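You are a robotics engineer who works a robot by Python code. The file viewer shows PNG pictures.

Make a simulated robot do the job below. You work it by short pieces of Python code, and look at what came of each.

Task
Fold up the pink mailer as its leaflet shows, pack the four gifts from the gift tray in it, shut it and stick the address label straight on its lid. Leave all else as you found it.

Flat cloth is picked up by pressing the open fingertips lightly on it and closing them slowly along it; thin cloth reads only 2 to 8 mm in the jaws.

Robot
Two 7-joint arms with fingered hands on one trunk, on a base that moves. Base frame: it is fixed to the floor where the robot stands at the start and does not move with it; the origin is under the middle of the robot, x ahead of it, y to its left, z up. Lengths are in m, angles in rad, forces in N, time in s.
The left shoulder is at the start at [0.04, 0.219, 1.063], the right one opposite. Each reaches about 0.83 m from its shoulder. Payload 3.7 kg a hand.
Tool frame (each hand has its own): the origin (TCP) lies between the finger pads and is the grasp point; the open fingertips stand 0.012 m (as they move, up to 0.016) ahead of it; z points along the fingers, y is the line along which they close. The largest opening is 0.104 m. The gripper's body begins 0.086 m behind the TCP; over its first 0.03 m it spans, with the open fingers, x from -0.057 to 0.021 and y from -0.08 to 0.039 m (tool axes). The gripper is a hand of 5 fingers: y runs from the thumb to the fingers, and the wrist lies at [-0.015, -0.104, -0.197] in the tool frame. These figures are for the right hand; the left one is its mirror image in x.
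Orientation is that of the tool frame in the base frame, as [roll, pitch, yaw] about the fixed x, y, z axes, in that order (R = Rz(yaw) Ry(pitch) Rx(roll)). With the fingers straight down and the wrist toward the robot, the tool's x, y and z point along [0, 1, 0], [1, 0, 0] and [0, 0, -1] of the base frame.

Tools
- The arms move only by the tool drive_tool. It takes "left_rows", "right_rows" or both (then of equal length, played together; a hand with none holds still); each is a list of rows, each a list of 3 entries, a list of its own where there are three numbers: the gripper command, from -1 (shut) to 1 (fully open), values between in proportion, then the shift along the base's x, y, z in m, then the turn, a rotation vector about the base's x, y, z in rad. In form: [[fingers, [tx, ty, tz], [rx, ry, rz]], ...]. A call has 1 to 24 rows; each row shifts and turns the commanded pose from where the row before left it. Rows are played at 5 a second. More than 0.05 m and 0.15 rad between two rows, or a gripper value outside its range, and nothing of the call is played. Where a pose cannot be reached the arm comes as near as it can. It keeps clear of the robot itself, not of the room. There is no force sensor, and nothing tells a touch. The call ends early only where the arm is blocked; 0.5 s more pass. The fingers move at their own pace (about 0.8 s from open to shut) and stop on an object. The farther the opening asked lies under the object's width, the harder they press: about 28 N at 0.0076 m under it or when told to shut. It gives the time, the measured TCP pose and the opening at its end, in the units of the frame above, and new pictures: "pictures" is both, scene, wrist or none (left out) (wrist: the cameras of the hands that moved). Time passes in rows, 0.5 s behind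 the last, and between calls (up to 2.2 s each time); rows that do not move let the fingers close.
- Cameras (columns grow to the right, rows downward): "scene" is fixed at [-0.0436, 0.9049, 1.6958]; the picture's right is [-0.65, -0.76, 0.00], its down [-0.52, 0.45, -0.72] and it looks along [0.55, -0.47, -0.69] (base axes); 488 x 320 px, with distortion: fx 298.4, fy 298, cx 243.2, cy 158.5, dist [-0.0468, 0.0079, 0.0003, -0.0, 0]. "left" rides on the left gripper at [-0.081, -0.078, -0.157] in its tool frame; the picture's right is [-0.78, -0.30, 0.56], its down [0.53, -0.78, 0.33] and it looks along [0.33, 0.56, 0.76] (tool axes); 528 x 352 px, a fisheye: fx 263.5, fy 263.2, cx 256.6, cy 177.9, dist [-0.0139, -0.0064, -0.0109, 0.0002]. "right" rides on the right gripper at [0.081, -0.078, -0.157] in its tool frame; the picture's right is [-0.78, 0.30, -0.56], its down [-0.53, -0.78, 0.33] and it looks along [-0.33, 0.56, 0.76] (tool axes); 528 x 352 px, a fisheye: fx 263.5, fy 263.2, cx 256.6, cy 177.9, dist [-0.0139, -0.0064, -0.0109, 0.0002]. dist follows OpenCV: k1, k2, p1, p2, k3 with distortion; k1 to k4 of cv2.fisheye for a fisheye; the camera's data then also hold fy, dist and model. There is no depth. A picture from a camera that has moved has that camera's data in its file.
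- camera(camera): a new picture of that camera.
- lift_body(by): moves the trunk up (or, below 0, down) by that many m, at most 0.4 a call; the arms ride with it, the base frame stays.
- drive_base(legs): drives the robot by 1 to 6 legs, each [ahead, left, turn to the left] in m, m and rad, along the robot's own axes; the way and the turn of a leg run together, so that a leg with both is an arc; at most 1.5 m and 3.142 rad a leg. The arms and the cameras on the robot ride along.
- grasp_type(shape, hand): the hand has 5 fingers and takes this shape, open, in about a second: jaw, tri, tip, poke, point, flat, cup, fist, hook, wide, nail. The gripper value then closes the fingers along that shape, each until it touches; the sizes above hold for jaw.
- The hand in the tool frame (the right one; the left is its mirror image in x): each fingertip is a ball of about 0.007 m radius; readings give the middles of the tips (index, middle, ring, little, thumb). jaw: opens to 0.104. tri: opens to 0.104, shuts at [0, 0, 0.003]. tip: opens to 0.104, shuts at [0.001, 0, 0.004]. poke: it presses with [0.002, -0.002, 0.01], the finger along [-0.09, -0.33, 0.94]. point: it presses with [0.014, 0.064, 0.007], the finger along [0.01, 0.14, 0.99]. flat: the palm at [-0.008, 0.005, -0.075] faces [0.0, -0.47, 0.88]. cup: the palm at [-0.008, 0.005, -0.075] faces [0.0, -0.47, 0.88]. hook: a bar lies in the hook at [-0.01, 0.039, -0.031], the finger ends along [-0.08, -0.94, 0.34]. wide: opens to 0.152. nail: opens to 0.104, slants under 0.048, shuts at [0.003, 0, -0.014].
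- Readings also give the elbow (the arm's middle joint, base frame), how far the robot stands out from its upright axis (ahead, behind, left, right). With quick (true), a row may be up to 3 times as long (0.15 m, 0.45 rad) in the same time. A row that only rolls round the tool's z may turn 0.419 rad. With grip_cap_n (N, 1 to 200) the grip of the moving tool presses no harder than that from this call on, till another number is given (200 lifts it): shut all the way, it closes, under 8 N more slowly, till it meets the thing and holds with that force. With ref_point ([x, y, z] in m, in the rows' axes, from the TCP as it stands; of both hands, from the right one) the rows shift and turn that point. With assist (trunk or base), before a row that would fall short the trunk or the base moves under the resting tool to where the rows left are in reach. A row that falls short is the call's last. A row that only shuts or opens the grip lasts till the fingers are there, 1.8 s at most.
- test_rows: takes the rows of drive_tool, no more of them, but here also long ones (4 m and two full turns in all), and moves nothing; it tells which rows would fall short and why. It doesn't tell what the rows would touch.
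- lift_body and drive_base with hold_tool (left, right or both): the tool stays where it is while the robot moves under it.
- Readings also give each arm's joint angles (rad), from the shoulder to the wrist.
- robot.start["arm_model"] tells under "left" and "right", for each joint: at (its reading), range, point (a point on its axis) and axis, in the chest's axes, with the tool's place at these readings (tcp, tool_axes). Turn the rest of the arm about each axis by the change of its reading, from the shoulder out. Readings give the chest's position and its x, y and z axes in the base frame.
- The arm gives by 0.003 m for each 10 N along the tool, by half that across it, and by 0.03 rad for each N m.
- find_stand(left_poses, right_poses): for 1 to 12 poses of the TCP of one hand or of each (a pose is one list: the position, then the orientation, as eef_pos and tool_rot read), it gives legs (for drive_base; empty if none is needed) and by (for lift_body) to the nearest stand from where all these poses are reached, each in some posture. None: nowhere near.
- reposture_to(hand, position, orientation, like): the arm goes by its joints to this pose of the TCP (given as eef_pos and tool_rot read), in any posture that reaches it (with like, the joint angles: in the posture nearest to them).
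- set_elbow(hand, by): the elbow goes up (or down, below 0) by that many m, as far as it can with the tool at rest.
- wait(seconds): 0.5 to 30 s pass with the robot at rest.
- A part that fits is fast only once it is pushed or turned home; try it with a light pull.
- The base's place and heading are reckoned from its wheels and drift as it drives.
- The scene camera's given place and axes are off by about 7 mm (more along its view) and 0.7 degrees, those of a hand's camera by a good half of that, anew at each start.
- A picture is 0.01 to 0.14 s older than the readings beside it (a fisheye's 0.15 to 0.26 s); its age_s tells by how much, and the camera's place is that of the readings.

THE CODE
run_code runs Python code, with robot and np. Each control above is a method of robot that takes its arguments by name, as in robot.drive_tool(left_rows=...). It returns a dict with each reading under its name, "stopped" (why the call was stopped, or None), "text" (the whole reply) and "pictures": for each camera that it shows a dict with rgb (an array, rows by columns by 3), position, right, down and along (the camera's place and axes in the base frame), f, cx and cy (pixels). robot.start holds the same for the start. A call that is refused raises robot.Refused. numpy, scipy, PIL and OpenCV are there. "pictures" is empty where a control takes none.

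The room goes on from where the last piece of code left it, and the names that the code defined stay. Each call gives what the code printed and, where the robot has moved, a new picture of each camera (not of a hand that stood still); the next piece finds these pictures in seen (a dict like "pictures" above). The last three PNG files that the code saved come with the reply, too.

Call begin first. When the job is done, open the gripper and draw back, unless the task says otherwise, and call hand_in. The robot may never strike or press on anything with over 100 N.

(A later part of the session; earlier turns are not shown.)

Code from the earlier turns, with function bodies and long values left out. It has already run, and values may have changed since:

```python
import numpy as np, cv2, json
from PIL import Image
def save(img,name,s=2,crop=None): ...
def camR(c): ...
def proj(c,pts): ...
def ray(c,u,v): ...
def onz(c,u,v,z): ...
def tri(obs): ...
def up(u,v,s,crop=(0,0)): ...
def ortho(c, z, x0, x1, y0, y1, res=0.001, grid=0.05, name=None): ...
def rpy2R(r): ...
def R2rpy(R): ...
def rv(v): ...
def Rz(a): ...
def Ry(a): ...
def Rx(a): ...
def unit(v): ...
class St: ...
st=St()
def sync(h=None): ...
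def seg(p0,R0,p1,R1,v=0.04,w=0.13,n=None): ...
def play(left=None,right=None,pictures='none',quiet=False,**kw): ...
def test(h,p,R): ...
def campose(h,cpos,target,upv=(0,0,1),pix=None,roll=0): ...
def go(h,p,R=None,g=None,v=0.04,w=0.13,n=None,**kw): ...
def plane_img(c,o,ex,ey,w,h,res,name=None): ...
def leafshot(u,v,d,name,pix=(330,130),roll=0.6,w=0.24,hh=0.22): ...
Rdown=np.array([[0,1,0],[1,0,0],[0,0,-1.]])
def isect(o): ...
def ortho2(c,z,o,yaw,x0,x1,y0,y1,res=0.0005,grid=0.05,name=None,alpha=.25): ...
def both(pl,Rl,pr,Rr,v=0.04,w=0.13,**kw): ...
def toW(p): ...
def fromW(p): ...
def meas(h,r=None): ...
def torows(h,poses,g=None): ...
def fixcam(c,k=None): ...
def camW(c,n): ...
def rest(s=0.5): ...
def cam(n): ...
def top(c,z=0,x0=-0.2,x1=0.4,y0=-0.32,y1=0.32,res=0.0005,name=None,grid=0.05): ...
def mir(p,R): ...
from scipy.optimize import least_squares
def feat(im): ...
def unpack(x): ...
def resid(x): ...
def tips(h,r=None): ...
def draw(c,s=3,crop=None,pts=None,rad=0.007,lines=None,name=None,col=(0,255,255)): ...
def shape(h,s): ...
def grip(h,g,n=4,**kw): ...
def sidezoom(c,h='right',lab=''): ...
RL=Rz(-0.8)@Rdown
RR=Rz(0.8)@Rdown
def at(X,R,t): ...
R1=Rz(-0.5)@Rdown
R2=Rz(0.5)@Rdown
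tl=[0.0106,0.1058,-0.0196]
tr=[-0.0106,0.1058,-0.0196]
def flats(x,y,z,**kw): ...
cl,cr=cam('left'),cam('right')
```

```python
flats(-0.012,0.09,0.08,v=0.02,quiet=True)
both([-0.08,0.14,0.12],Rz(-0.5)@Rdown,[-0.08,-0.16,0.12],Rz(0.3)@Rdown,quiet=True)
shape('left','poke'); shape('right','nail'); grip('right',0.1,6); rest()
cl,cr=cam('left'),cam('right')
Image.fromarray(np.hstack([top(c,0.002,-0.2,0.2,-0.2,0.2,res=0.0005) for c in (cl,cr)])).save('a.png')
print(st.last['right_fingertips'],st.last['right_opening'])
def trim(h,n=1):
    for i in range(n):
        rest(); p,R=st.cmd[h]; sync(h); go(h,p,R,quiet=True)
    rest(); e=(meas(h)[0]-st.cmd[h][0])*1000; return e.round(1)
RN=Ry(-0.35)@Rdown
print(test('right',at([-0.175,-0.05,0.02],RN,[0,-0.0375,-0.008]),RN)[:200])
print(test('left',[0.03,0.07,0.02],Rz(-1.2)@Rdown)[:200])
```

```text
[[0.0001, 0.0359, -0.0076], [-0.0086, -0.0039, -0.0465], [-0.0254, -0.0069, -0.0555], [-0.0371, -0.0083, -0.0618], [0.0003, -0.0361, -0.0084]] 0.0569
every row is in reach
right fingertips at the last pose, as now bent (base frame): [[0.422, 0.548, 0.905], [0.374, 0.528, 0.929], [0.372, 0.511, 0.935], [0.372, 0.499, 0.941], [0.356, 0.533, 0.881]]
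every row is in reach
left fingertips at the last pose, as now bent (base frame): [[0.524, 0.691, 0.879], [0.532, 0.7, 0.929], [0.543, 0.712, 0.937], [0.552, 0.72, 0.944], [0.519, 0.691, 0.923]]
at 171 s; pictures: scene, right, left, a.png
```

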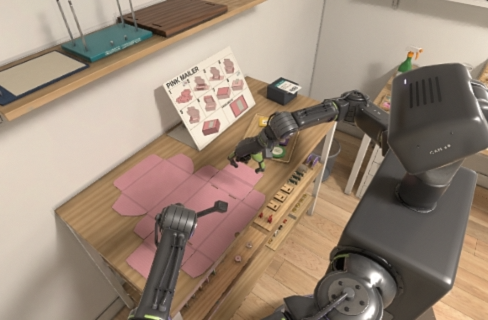

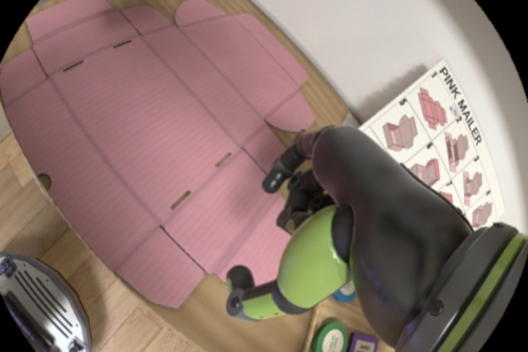

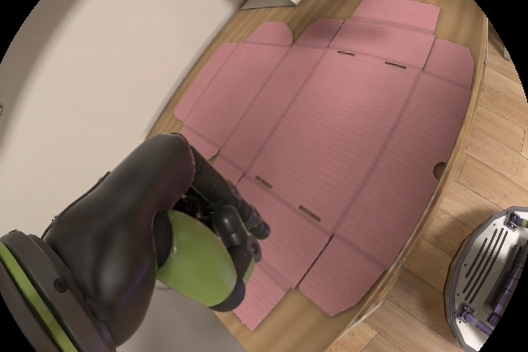

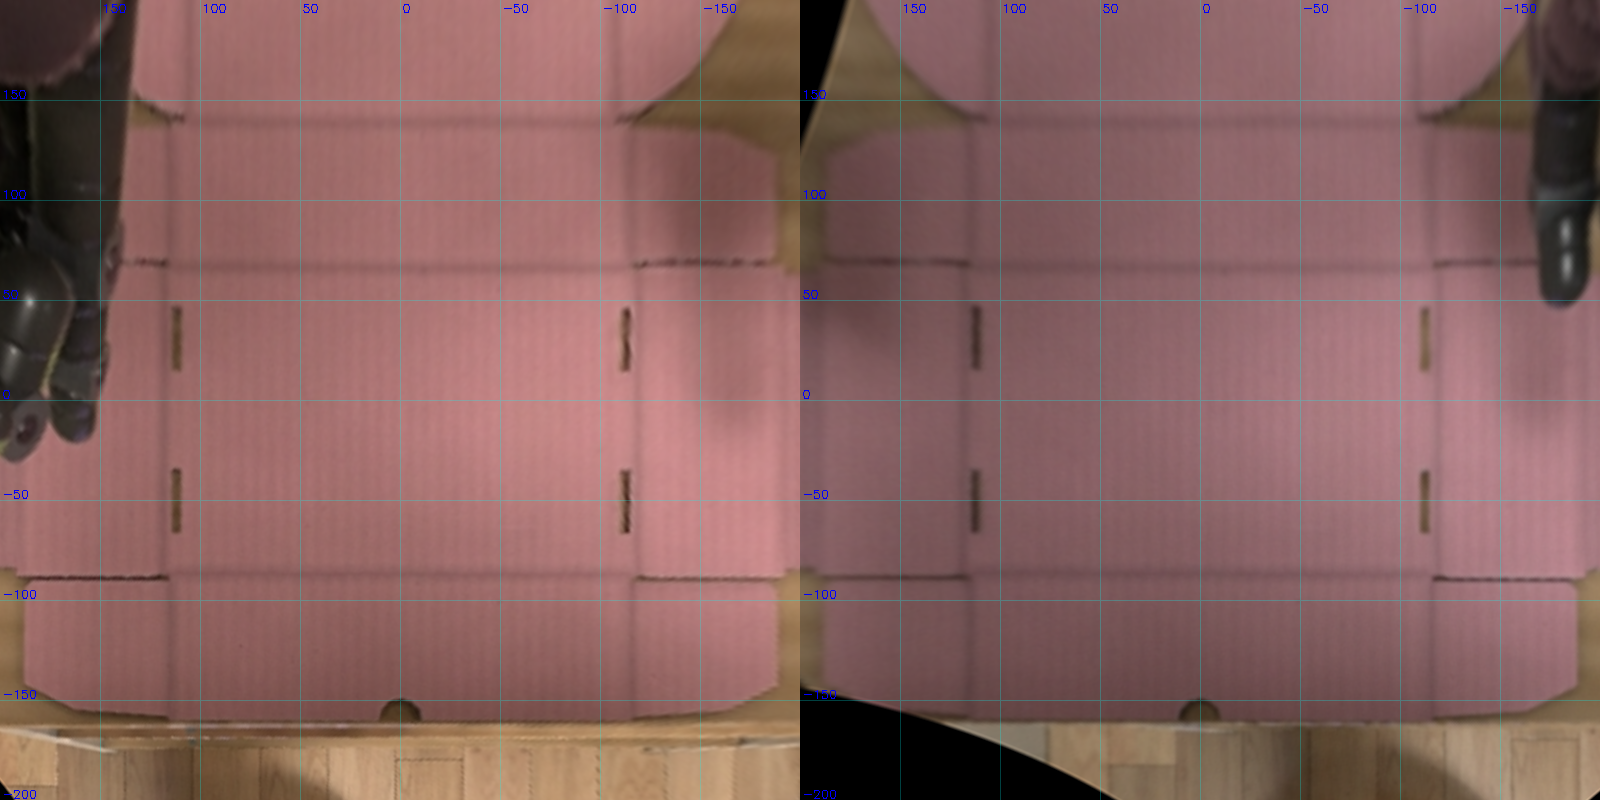

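```python
shape('right','poke')
both([0.085,0.228,0.04],Rdown,[0.085,-0.228,0.04],Rdown,v=0.025)
print(trim('left'),trim('right'))
both([0.085,0.228,0.016],Rdown,[0.085,-0.228,0.016],Rdown,v=0.006)
both([0.085,0.228,0.0095],Rdown,[0.085,-0.228,0.0095],Rdown,v=0.002)
print(tips('left')[0],tips('right')[0])
both([0.032,0.228,0.0095],Rdown,[0.032,-0.228,0.0095],Rdown,v=0.003); rest()
print(tips('left')[0],tips('right')[0])
cl,cr=cam('left'),cam('right')
Image.fromarray(np.hstack([top(c,0.002,-0.22,0.2,-0.3,0.3,res=0.0008) for c in (cl,cr)])).save('a.png')
```

```text
left at [0.0852 0.2248 0.0419] err [ 0.169  -3.1867  1.9   ] rot err 0.006 open 0.0
right at [ 0.0866 -0.2269  0.0424] err [1.6447 1.0928 2.4   ] rot err 0.007 open 0.0
[-1.4 -0.5  0.9] [ 0.6 -0.3 -1.8]
left at [0.0859 0.2275 0.0171] err [ 0.8966 -0.481   1.1   ] rot err 0.008 open 0.0
right at [ 0.0861 -0.2274  0.014 ] err [ 1.1199  0.5982 -2.    ] rot err 0.007 open 0.0
left at [0.0854 0.228  0.0111] err [0.402  0.0438 1.6   ] rot err 0.011 open 0.0
right at [ 0.0868 -0.228   0.0112] err [1.8093 0.0284 1.7   ] rot err 0.010 open 0.0
[0.0853 0.2262 0.0081] [ 0.0871 -0.2258  0.0086]
left at [0.0295 0.2274 0.0111] err [-2.4757 -0.5971  1.6   ] rot err 0.011 open 0.0
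right at [ 0.0329 -0.2277  0.0096] err [0.8806 0.2716 0.1   ] rot err 0.010 open 0.0
[0.03   0.2245 0.0096] [ 0.0269 -0.2239  0.0106]
at 185 s; pictures: scene, right, left, a.png
```

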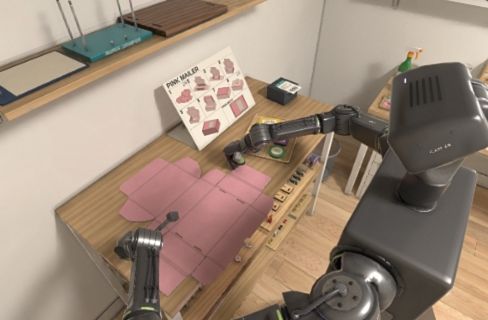

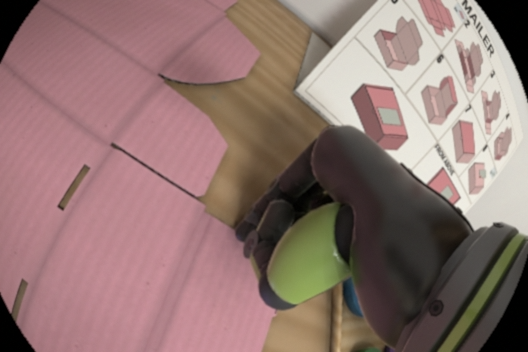

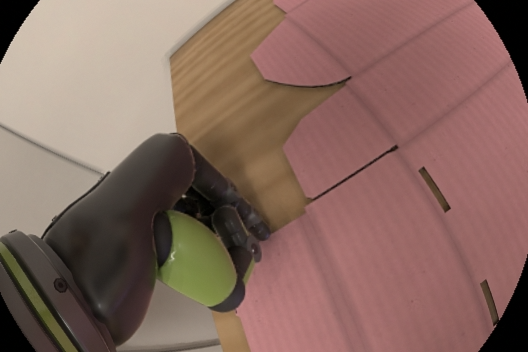

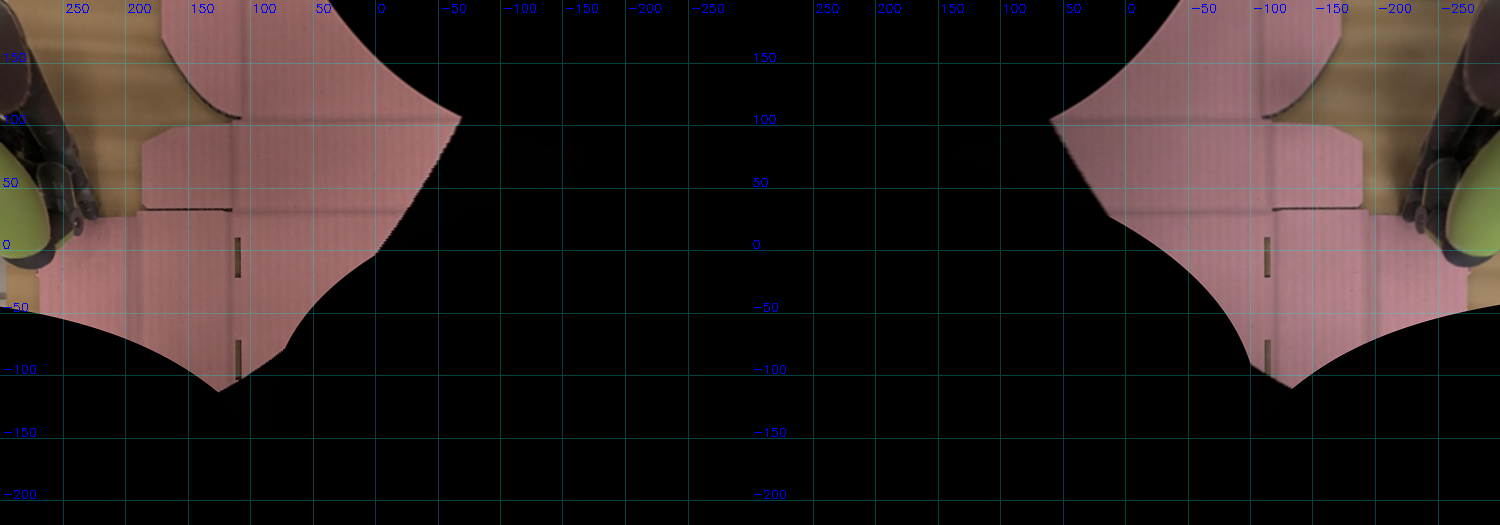

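```python
both([0.042,0.228,0.012],Rdown,[0.042,-0.228,0.012],Rdown,v=0.004,quiet=True)
both([0.042,0.228,0.08],Rdown,[0.042,-0.228,0.08],Rdown,v=0.02,quiet=True)
# ---- model of the mailer
BOX={'x':-0.046,'y':0.0,'yaw':0.0,'z':0.001}
ANG={k:0. for k in 'F B lid tuck eFL eFR eBL eBR dL dR sL sR tL tR iL iR'.split()}
def boxT(b=None):
    b=b or BOX; return np.array([b['x'],b['y'],b['z']]),Rz(b['yaw'])
def B2W(p,b=None):
    o,R=boxT(b); return np.asarray(p,float)@R.T+o
def W2B(p,b=None):
    o,R=boxT(b); return (np.asarray(p,float)-o)@R
def panels(A=None,b=None):
    A={k:np.radians(v) for k,v in (A or ANG).items()}; out={}
    Z=np.array([0,0,1.]); X=np.array([1.,0,0]); Y=np.array([0,1.,0])
    def fold(d,n,a): return d*np.cos(a)+n*np.sin(a), n*np.cos(a)-d*np.sin(a)
    def poly(o,d,e,pts): return B2W(np.array([o+d*u+e*v for u,v in pts+pts[:1]])/1000,b)
    out['base']=poly(0*Z,X,Y,[(-77,-117.5),(-77,117.5),(77,117.5),(77,-117.5)])
    for sx in(-1,1):
        for sy in(-1,1): out['slot%d%d'%(sx,sy)]=poly(0*Z,X,Y,[(sx*25,sy*110.5),(sx*57,sy*110.5),(sx*57,sy*115),(sx*25,sy*115)])
    for nm,s in(('F',-1),('B',1)):
        o=X*77*s; d,n=fold(X*s,Z,A[nm]); out[nm]=poly(o,d,Y,[(0,-115.5),(73.5,-115.5),(73.5,115.5),(0,115.5)])
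        for q,t in(('L',1),('R',-1)):
            e,_=fold(Y*t,n,A['e'+nm+q]); out['e'+nm+q]=poly(o+Y*t*115.5,e,d,[(0,3),(73,3),(73,56),(50,68),(0,71)])
        if s==1:
            o=o+d*73.5; d,n=fold(d,n,A['lid']); out['lid']=poly(o,d,Y,[(0,-108),(150,-108),(150,108),(0,108)])
            for q,t in(('L',1),('R',-1)):
                e,_=fold(Y*t,n,A['d'+q]); out['d'+q]=poly(o+Y*t*108,e,d,[(0,2),(15,6),(30,17),(48,39),(65,68),(65,121),(0,144)])
            o=o+d*150; d,n=fold(d,n,A['tuck']); out['tuck']=poly(o,d,Y,[(0,-103),(55,-103),(66,-97),(70,-85),(70,85),(66,97),(55,103),(0,103)])
    for q,t in(('L',1),('R',-1)):
        o=Y*t*117.5; d,n=fold(Y*t,Z,A['s'+q]); out['s'+q]=poly(o,d,X,[(0,-78.5),(74.5,-78.5),(74.5,78.5),(0,78.5)])
        o=o+d*74.5; d,n=fold(d,n,A['t'+q]); out['t'+q]=poly(o,d,X,[(0,-75),(8.5,-75),(8.5,75),(0,75)])
        o=o+d*8.5; d,n=fold(d,n,A['i'+q]); out['i'+q]=poly(o,d,X,[(0,-74),(71,-71),(71,71),(0,74)])
    return out
def over(c,s=2,crop=None,name=None,keys=None,pts=None):
    Pn=panels(); return draw(c,s,crop,pts=pts,lines=[v for k,v in Pn.items() if keys is None or k in keys],name=name)
RH=Rz(-1.2)@Rdown
RN=Ry(-0.55)@Rdown; TN=np.array([0.001,-0.0307,-0.015])
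both([-0.012,0.07,0.06],RH,[-0.16,-0.1,0.08],RN,v=0.03)
shape('right','nail'); grip('right',-0.1,6)
print(trim('left'))
go('left',[-0.012,0.07,0.018],v=0.01,quiet=True); go('left',[-0.012,0.07,0.010],v=0.003)
go('right',at([-0.225,-0.045,0.03],RN,TN),RN,v=0.02); print(trim('right')); print(tips('right'))
cl=cam('left'); over(cl,3,name='a.png');
```

```text
left at [-0.0142  0.069   0.0604] err [-2.1528 -1.0318  0.4   ] rot err 0.010 open 0.0
right at [-0.16   -0.0985  0.0786] err [ 0.0146  1.4922 -1.4   ] rot err 0.003 open 0.0
[0.6 0.3 0.5]
left at [-0.0106  0.0697  0.0132] err [ 1.4001 -0.313   3.2   ] rot err 0.007 open 0.0
right at [-0.1933 -0.0443  0.031 ] err [-2.3565  1.69   -2.2586] rot err 0.005 open 0.0472
[ 0.9 -0.8 -0.4]
[[-0.1714 -0.0461  0.0617]
 [-0.2182 -0.0554  0.0709]
 [-0.2245 -0.0716  0.0762]
 [-0.2295 -0.082   0.081 ]
 [-0.2253 -0.0463  0.0293]]
at 200 s; pictures: scene, right, left, a.png
```

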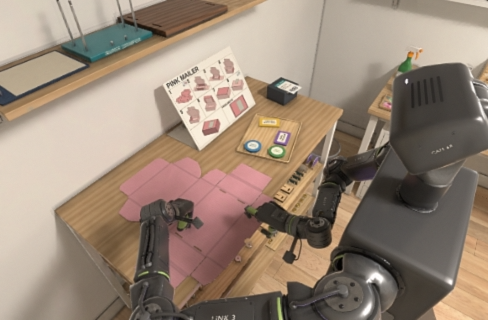

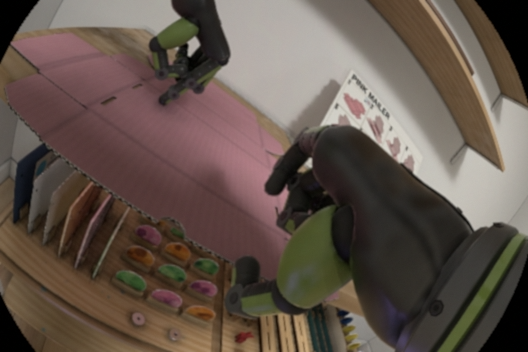

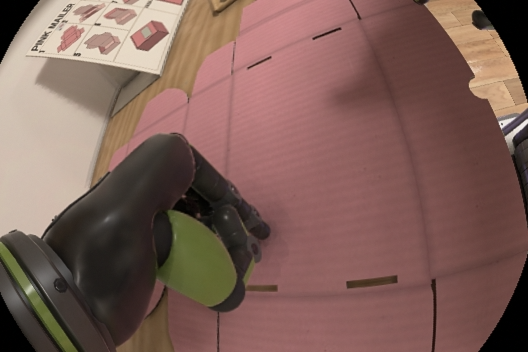

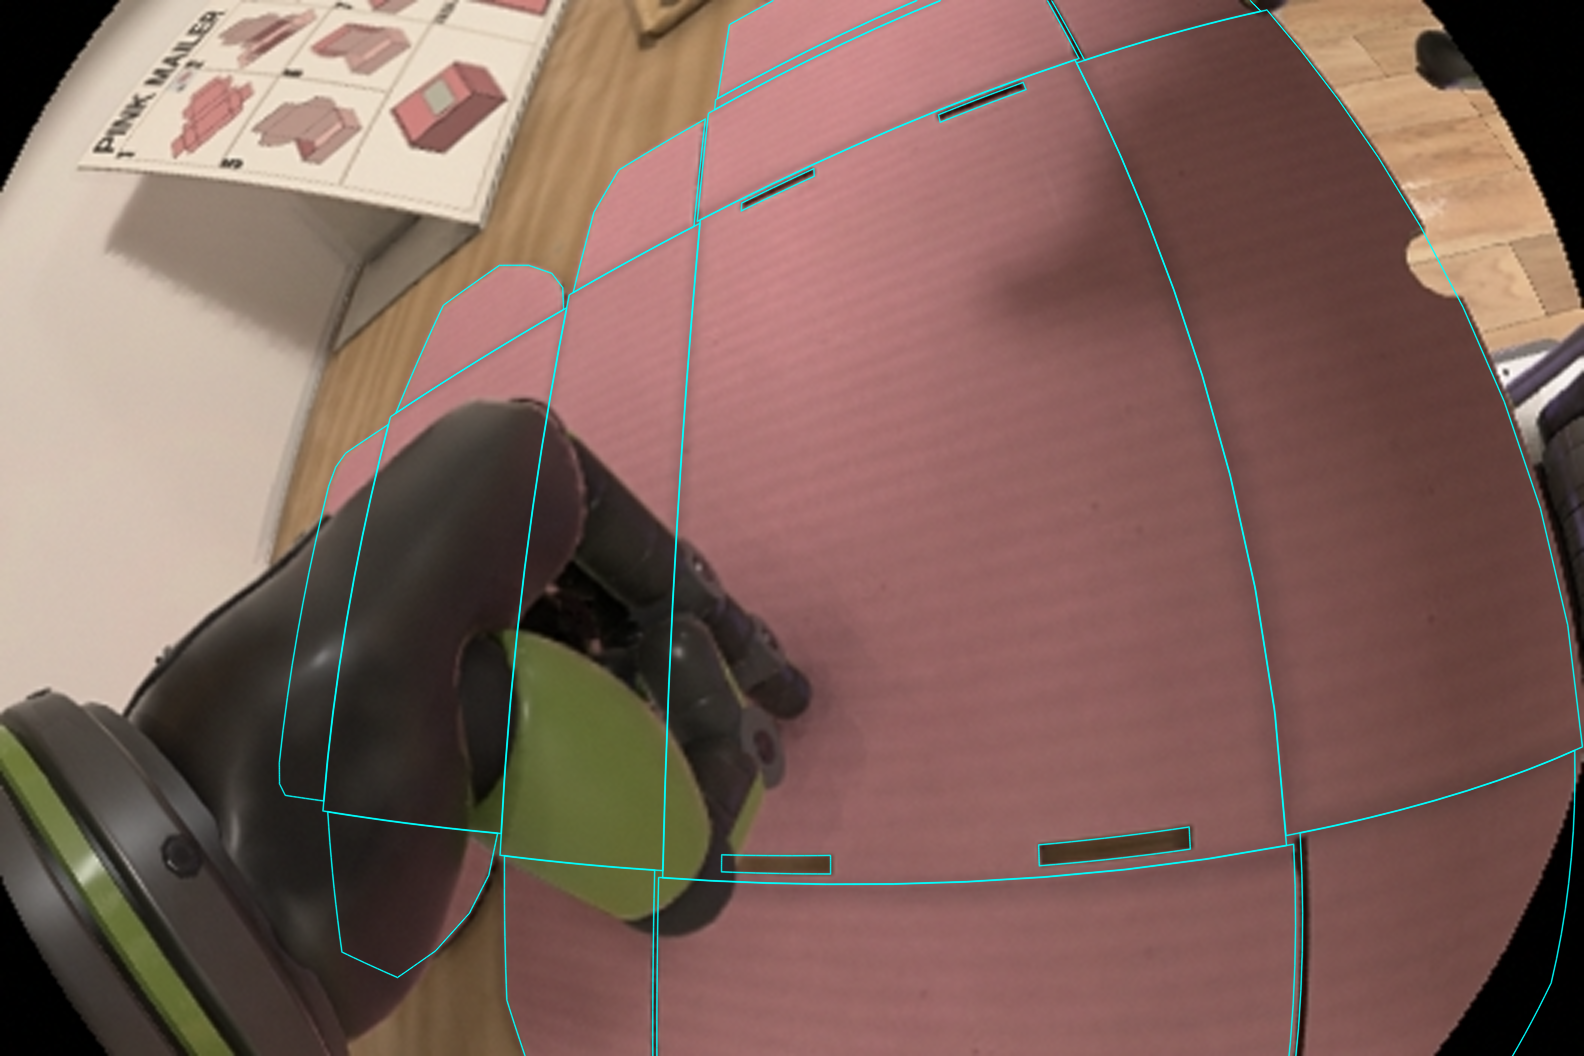

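```python
def wallpt(nm,phi,r,y,off=0.008):
    s=-1 if nm=='F' else 1; a=np.radians(phi)
    d=np.array([s*np.cos(a),0,np.sin(a)]); n=np.array([-s*np.sin(a),0,np.cos(a)])
    return B2W(np.array([s*0.077,y,0])+d*r-n*off)
go('right',at([-0.215,-0.045,-0.012],RN,TN),RN,v=0.012,quiet=True)
go('right',at([-0.183,-0.045,-0.012],RN,TN),RN,v=0.008,quiet=True)
play(right=[(at(wallpt('F',a,0.06,-0.045),RN,TN),RN) for a in np.arange(0,101,5)]); rest()
ANG['F']=100; cl=cam('left'); print(tips('right')[4],wallpt('F',100,0.06,-0.045))
a=over(cl,2)
play(right=[(at(wallpt('F',a,0.06,-0.045),RN,TN),RN) for a in np.arange(95,39,-5)]); rest()
cl=cam('left'); ANG['F']=70; b=over(cl,2)
Image.fromarray(np.vstack([a,b])).save('a.png')
```

```text
right at [-0.0863 -0.0501  0.0637] err [ 0.1576 -4.0504 -1.0363] rot err 0.008 open 0.0477
[-0.1206 -0.0482  0.0592] [-0.1205 -0.045   0.0615]
right at [-0.1379 -0.0469  0.0385] err [ 2.1983 -0.8545  1.8025] rot err 0.008 open 0.0478
at 210 s; pictures: scene, right, a.png
```

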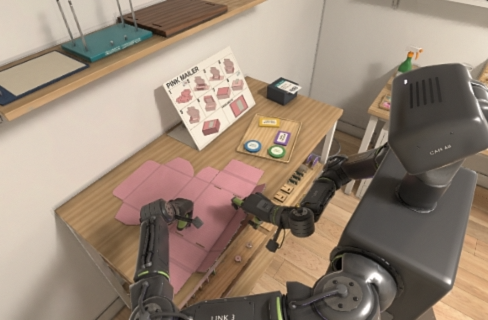

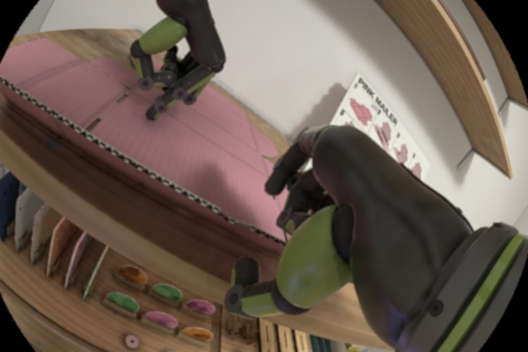

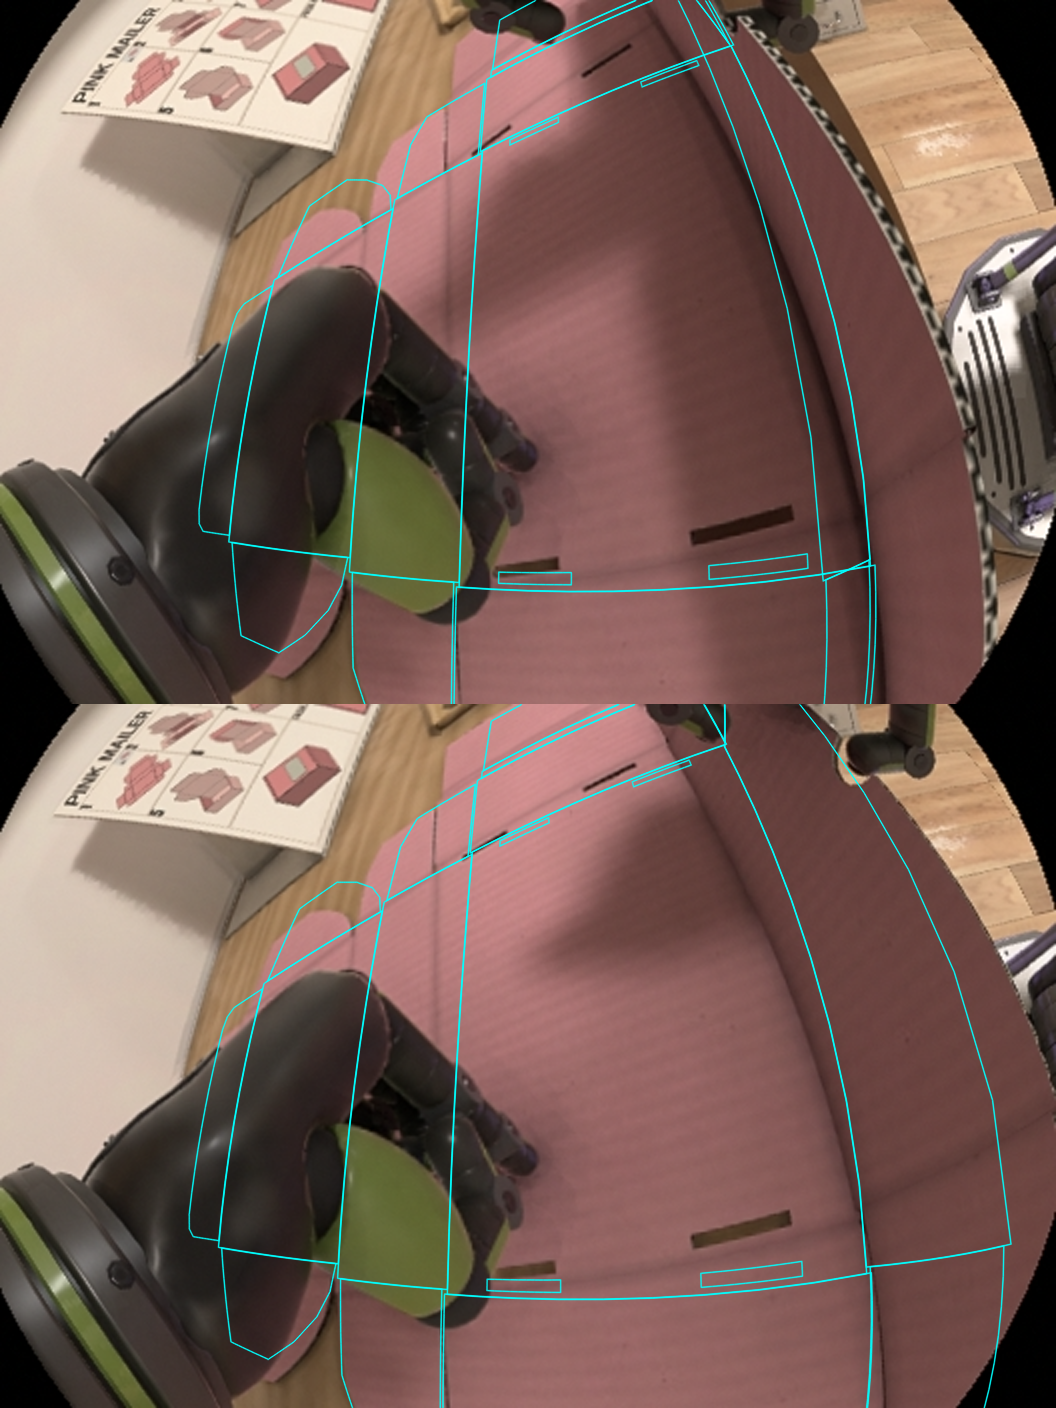

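```python
def fit(obs,free,verbose=True):
    # obs: (cam,(u,v),panel,i) vertex ; (cam,(u,v),panel,(i,j)) on edge ; (cam,(u,v),None,xyz in box frame mm)
    x0=np.array([BOX[k]*1000 if k in('x','y','z') else np.degrees(BOX[k]) if k=='yaw' else ANG[k] for k in free])
    def setp(x):
        for k,v in zip(free,x):
            if k in('x','y','z'): BOX[k]=v/1000
            elif k=='yaw': BOX[k]=np.radians(v)
            else: ANG[k]=v
    def f(x):
        setp(x); Pn=panels(); out=[]
        for c,uv,k,i in obs:
            if k is None: out+=list(proj(c,B2W(np.array(i)/1000))-uv)
            elif isinstance(i,tuple):
                a,b=Pn[k][i[0]],Pn[k][i[1]]; n=unit(np.cross(a-c['position'],b-c['position'])); out.append(n@ray(c,*uv)*c['f'])
            else: out+=list(proj(c,Pn[k][i])-uv)
        return np.array(out)
    s=least_squares(f,x0,diff_step=None,loss='soft_l1'); setp(s.x)
    if verbose: print({k:round(float(v),1) for k,v in zip(free,s.x)},'res',s.fun.round(1))
U=lambda u,v,s=2,o=(0,0):np.array(up(u,v,s,o))
fit([(cl,U(692,1241-704),None,(-25,112.7,1)),(cl,U(790,1217-704),None,(-57,112.7,1)),(cl,U(555,1267-704),None,(25,112.7,1)),(cl,U(585,789-704),None,(-25,-112.7,1)),(cl,U(635,765-704),None,(-57,-112.7,1)),(cl,U(880,777-704),'F',(1,2)),(cl,U(990,945-704),'F',(1,2))],['x','y','yaw','F'])
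cr=cam('right'); cs=cam('scene')
Image.fromarray(np.vstack([over(cl,2),over(cr,2)])).save('a.png')
print(tips('left')[0],meas('left')[0])
```

```text
{'x': -31.7, 'y': -9.0, 'yaw': 6.3, 'F': 45.0} res [-0.1  0.3  0.3  0.  -0.4 -0.3 -0.6  0.2  0.7 -0.8 -1.6  0.9]
[-0.011   0.0671  0.0099] [-0.0107  0.07    0.0136]
at 210 s; pictures: a.png
```

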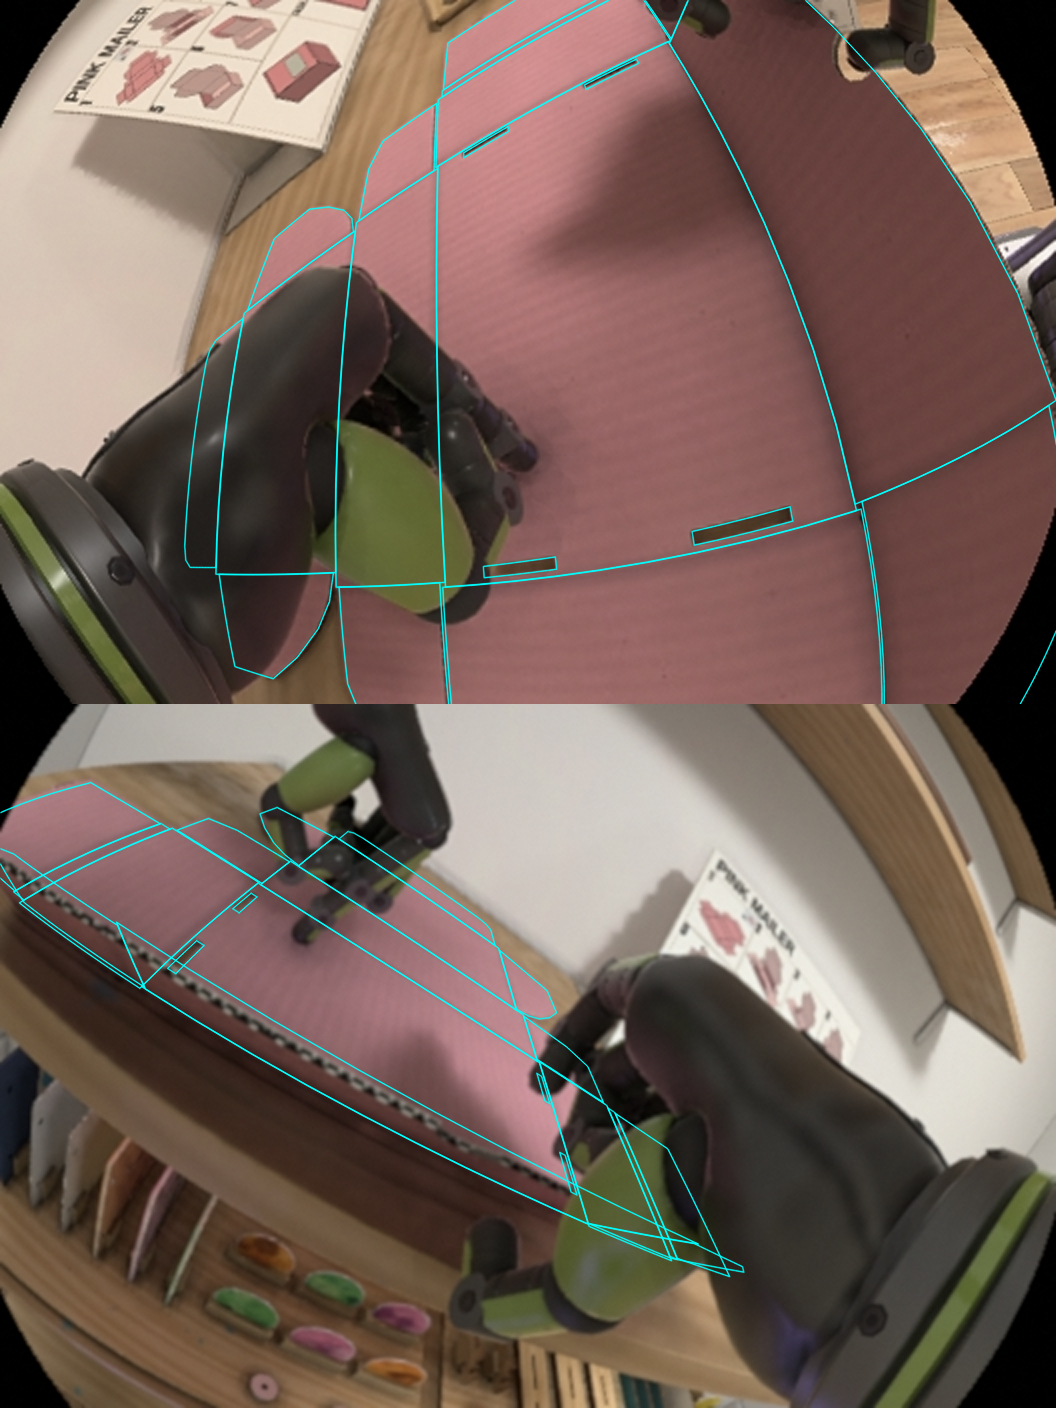

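```python
ANG['F']=47
go('right',at([-0.21,-0.06,0.02],RN,TN),RN,v=0.012,quiet=True)
go('right',at([-0.23,-0.08,0.08],RN,TN),RN,v=0.02,quiet=True)
go('left',[-0.012,0.07,0.1],v=0.02,quiet=True)
shape('left','jaw'); shape('right','point')
def BR(R): return Rz(BOX['yaw'])@R
RH=BR(Rz(-np.pi/2)@Rdown)
go('left',B2W([0.015,0.02,0.04]),RH,v=0.02,quiet=True); print(trim('left'))
go('left',B2W([0.015,0.02,0.017]),RH,v=0.01,quiet=True)
for z in (0.013,0.010,0.007):
    go('left',B2W([0.015,0.02,z]),RH,v=0.003,quiet=True); print(z,(meas('left')[0]-st.cmd['left'][0])*1000,tips('left')[:,2]*1000)
RP=BR(Rz(0.4)@Ry(-0.65)@Rdown); TP=np.array([0.0144,0.0586,0.002])
print(test('right',at(wallpt('F',25,0.056,-0.02),RP,TP),RP)[:150]); print(test('right',at(wallpt('F',125,0.056,-0.02),RP,TP),RP)[:150])
```

```text
[-0.   1.2  0.7]
0.013 [0.1725 0.6563 0.1   ] [10.1256 10.1825 13.1518 32.0266 12.6956]
0.01 [0.5024 1.1959 4.    ] [11.4465 12.9145 14.6432 33.5484 13.1045]
0.007 [1.042 0.866 5.4  ] [10.1911 10.3906 13.6188 32.5034 11.0847]
every row is in reach
right fingertips at the last pose, as now bent (base frame): [[0.371, 0.541, 0.882], [0.319, 0.464, 0.884], [0.326, 0.448, 0.886
every row is in reach
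right fingertips at the last pose, as now bent (base frame): [[0.446, 0.568, 0.916], [0.394, 0.49, 0.918], [0.401, 0.475, 0.92],
at 224 s; pictures: scene, right, left
```

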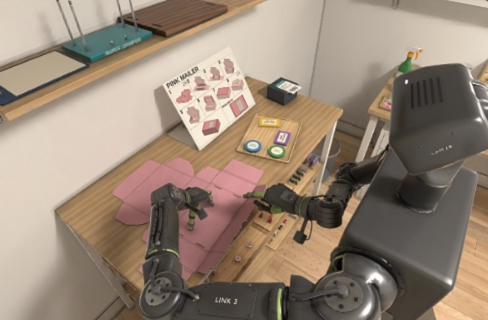

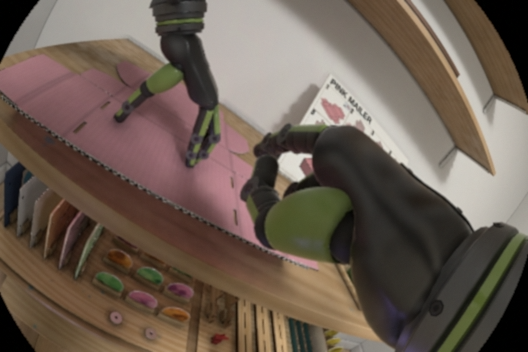

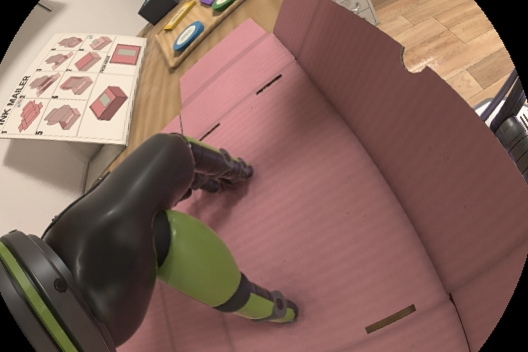

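```python
go('right',at(wallpt('F',30,0.056,-0.02)+[-0.045,0,0.008],RP,TP),RP,v=0.02,quiet=True); print(trim('right'))
go('right',at(wallpt('F',35,0.056,-0.02),RP,TP),RP,v=0.01,quiet=True)
play(right=[(at(wallpt('F',a,0.056,-0.02),RP,TP),RP) for a in np.arange(38,127,4)]); rest(2)
ANG['F']=126; cl=cam('left'); print(tips('right')[0],wallpt('F',126,0.056,-0.02))
a=over(cl,2)
play(right=[(at(wallpt('F',a,0.056,-0.02),RP,TP),RP) for a in np.arange(120,54,-5)]); rest()
cl=cam('left'); ANG['F']=90; b=over(cl,2)
Image.fromarray(np.vstack([a,b])).save('a.png')
```

```text
[ 0.5  0.5 -0.4]
right at [-0.1147 -0.0694  0.0176] err [-0.0823  0.9105  0.4645] rot err 0.013 open 0.0
[-0.0788 -0.0322  0.0566] [-0.0798 -0.0344  0.051 ]
right at [-0.1796 -0.0769  0.0086] err [-0.3232  0.4301  0.1879] rot err 0.002 open 0.0962
at 242 s; pictures: scene, right, a.png
```

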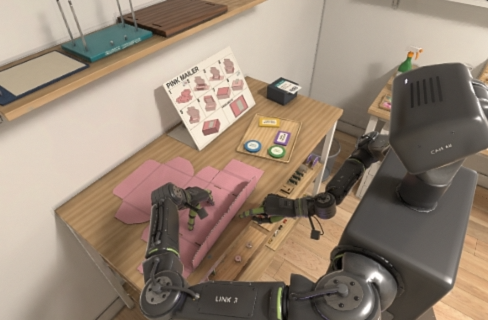

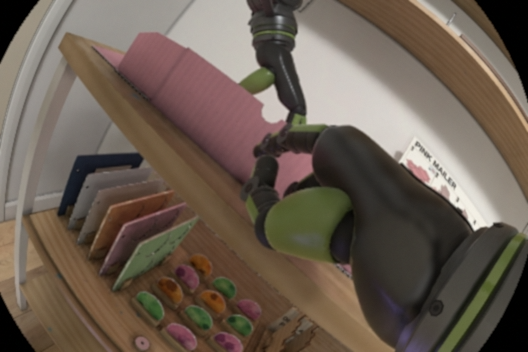

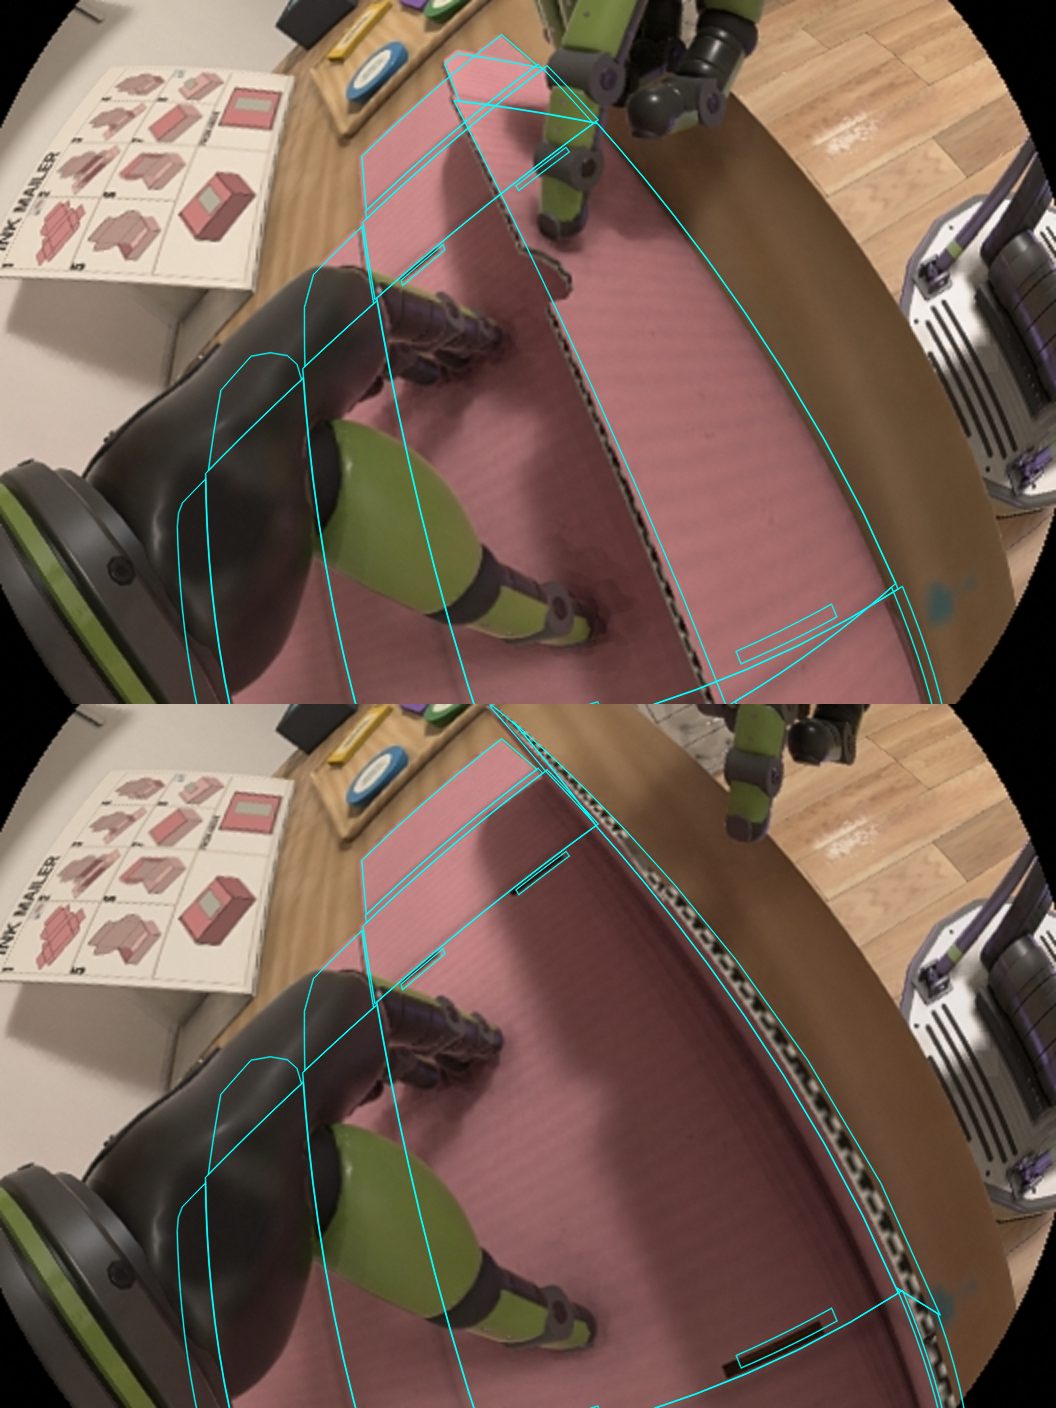

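```python
ANG['F']=92
go('left',B2W([0.015,0.02,0.12]),v=0.02,quiet=True)
go('right',st.cmd['right'][0]+[-0.01,-0.03,0.12],v=0.03,quiet=True)
both([-0.06,0.16,0.17],Rz(-0.5)@Rdown,[-0.06,-0.16,0.17],Rz(0.5)@Rdown)
shape('right','jaw')
r=robot.drive_base(legs=[[0.06,0,0]]); st.last=r; print(r['stopped'],r['robot x, y, heading']); rest(); sync()
print(meas('left')[0],meas('right')[0],toW(st.last['chest position']))
cl,cr=cam('left'),cam('right')
Image.fromarray(np.vstack([over(cl,2),over(cr,2)])).save('a.png')
```

```text
left at [-0.0613  0.1602  0.1702] err [-1.325   0.2257  0.2   ] rot err 0.003 open 0.0966
right at [-0.0557 -0.15    0.1381] err [  4.3016  10.0009 -31.9   ] rot err 0.009 open 0.0962
None [0.0431, 0.4713, 0.218]
[-0.0008  0.1591  0.1691] [ 0.0058 -0.1516  0.1368] [-0.4866 -0.0399  0.3486]
at 253 s; pictures: scene, right, left, a.png
```

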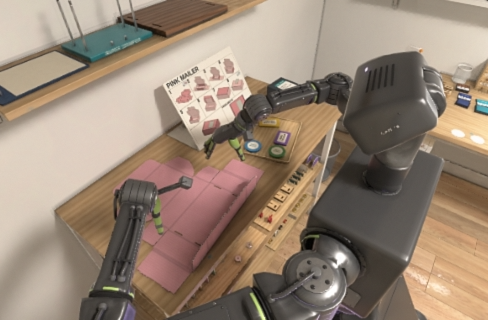

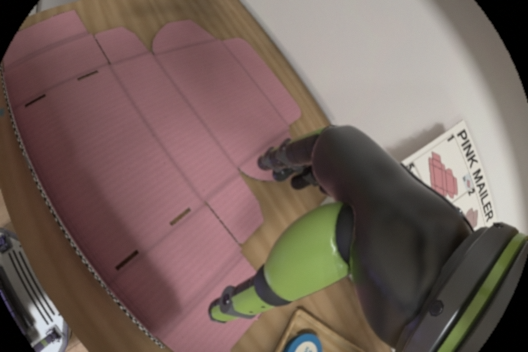

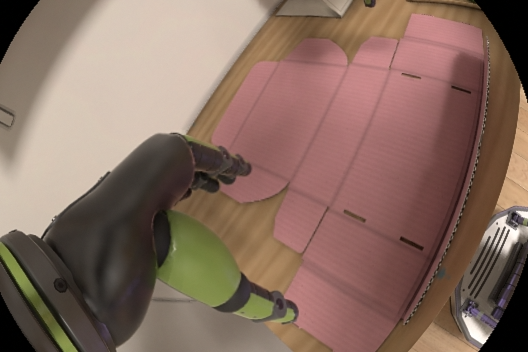

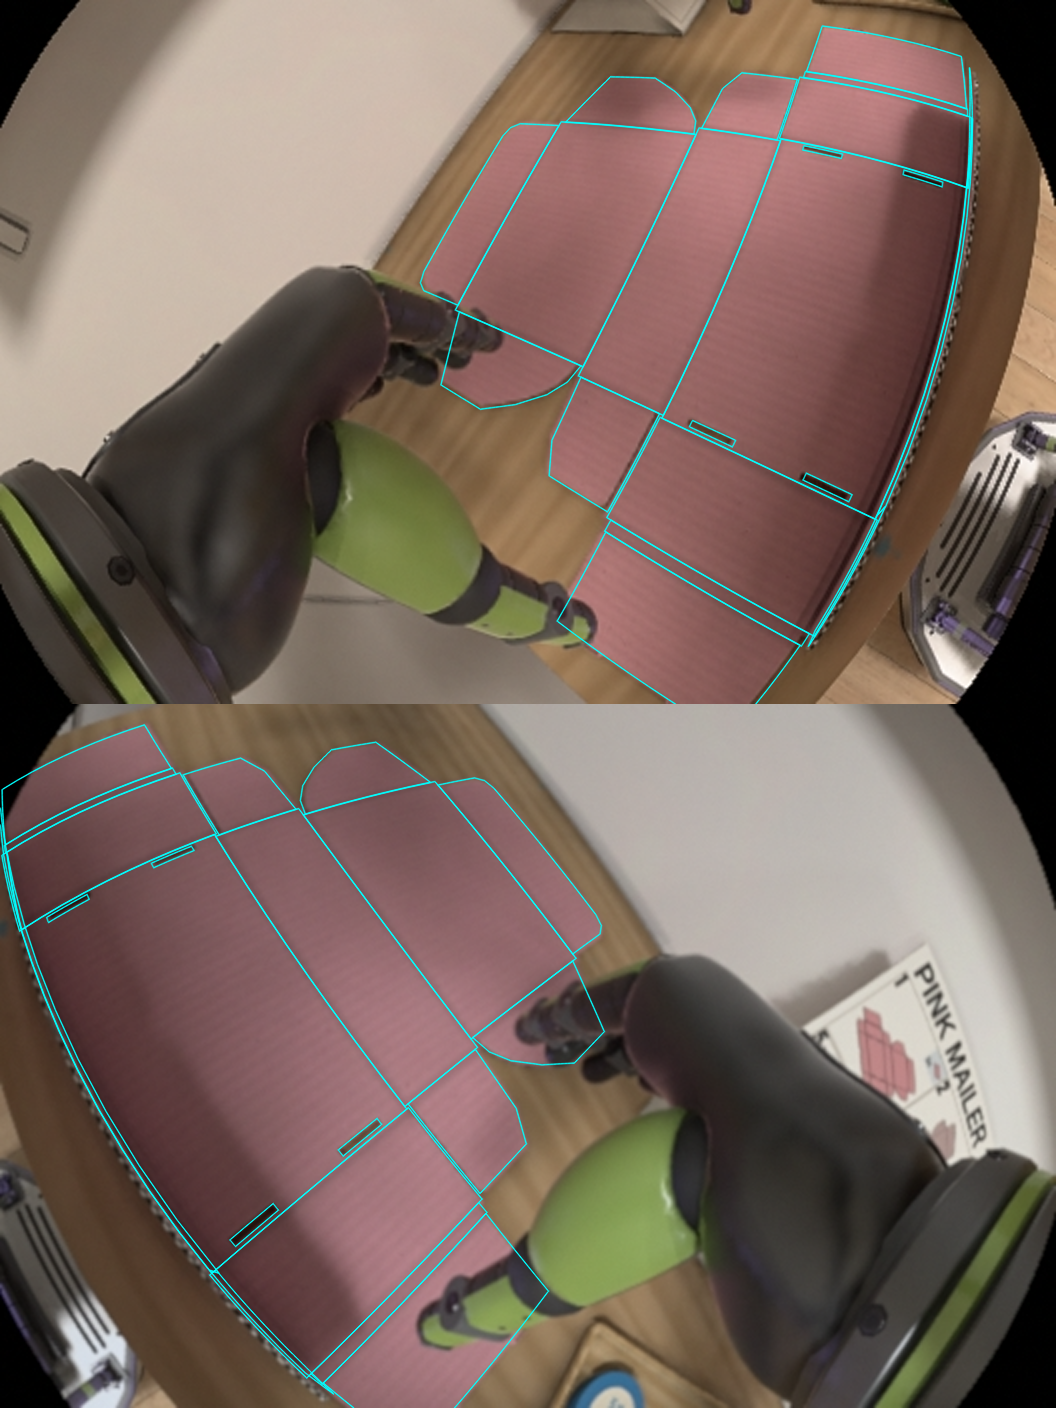

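```python
ANG['F']=89.5
_play=play
def play(left=None,right=None,**kw):
    r=_play(left=left,right=right,**kw)
    for k,v in (('left',left),('right',right)):
        if v:
            e=np.linalg.norm(meas(k)[0]-st.cmd[k][0])
            if e>0.009: print('!!',k,'off by',((meas(k)[0]-st.cmd[k][0])*1000).round(1),r[k+'_joint angles'],r['text'].split('time:')[0][:300])
    return r
def ok(h,p,R):
    t=test(h,p,R); 
    if not t.startswith('every'): print(h,t.split('\n')[0][:330])
    return t.startswith('every')
def tilted(yaw,tilt,roll=0): return Rz(BOX['yaw']+yaw)@Ry(-tilt)@Rx(roll)@Rdown
shape('right','flat'); shape('left','nail'); grip('left',0.1,6); rest()
TNl=np.array(st.last['left_fingertips'][4]); print(TNl)
RNl=tilted(-1.04,0.35); inw=np.array([0.506,-0.863,0]); E=np.array([0.2015,0.163,0])
RF=tilted(0.4,-0.1); 
pl=at(B2W(E-inw*0.016+[0,0,0.03]),RNl,TNl); pr=at(B2W([0.19,0.03,0.04]),RF,tr)
if ok('left',pl,RNl) and ok('right',pr,RF):
    go('right',pr+[0,0,0.06],RF,v=0.03); go('right',pr,RF,v=0.02,quiet=True); go('left',pl+[0,0,0.05],RNl,v=0.03); go('left',pl,RNl,v=0.02,quiet=True)
    print(trim('left'),trim('right'))
    go('right',at(B2W([0.19,0.03,0.013]),RF,tr),v=0.01,quiet=True); go('right',at(B2W([0.19,0.03,0.002]),RF,tr),v=0.003)
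    rest(); cl,cr=cam('left'),cam('right')
    Image.fromarray(np.vstack([over(cl,2,pts=tips('left')[[0,4]]),over(cr,2,pts=tips('left')[[0,4]])])).save('a.png')
```

```text
[ 0.0002 -0.0359 -0.0073]
right at [ 0.0545 -0.0016  0.0908] err [-0.5486 -0.1224 -1.2603] rot err 0.006 open 0.0959
left at [0.1651 0.159  0.0854] err [ 2.3776  0.3741 -1.0526] rot err 0.004 open 0.0575
[-1.1 -2.3 -0.2] [0.3 1.5 0. ]
right at [ 0.0571 -0.0017 -0.0054] err [ 1.9998 -0.1978  0.5397] rot err 0.017 open 0.0959
at 272 s; pictures: scene, right, left, a.png
```

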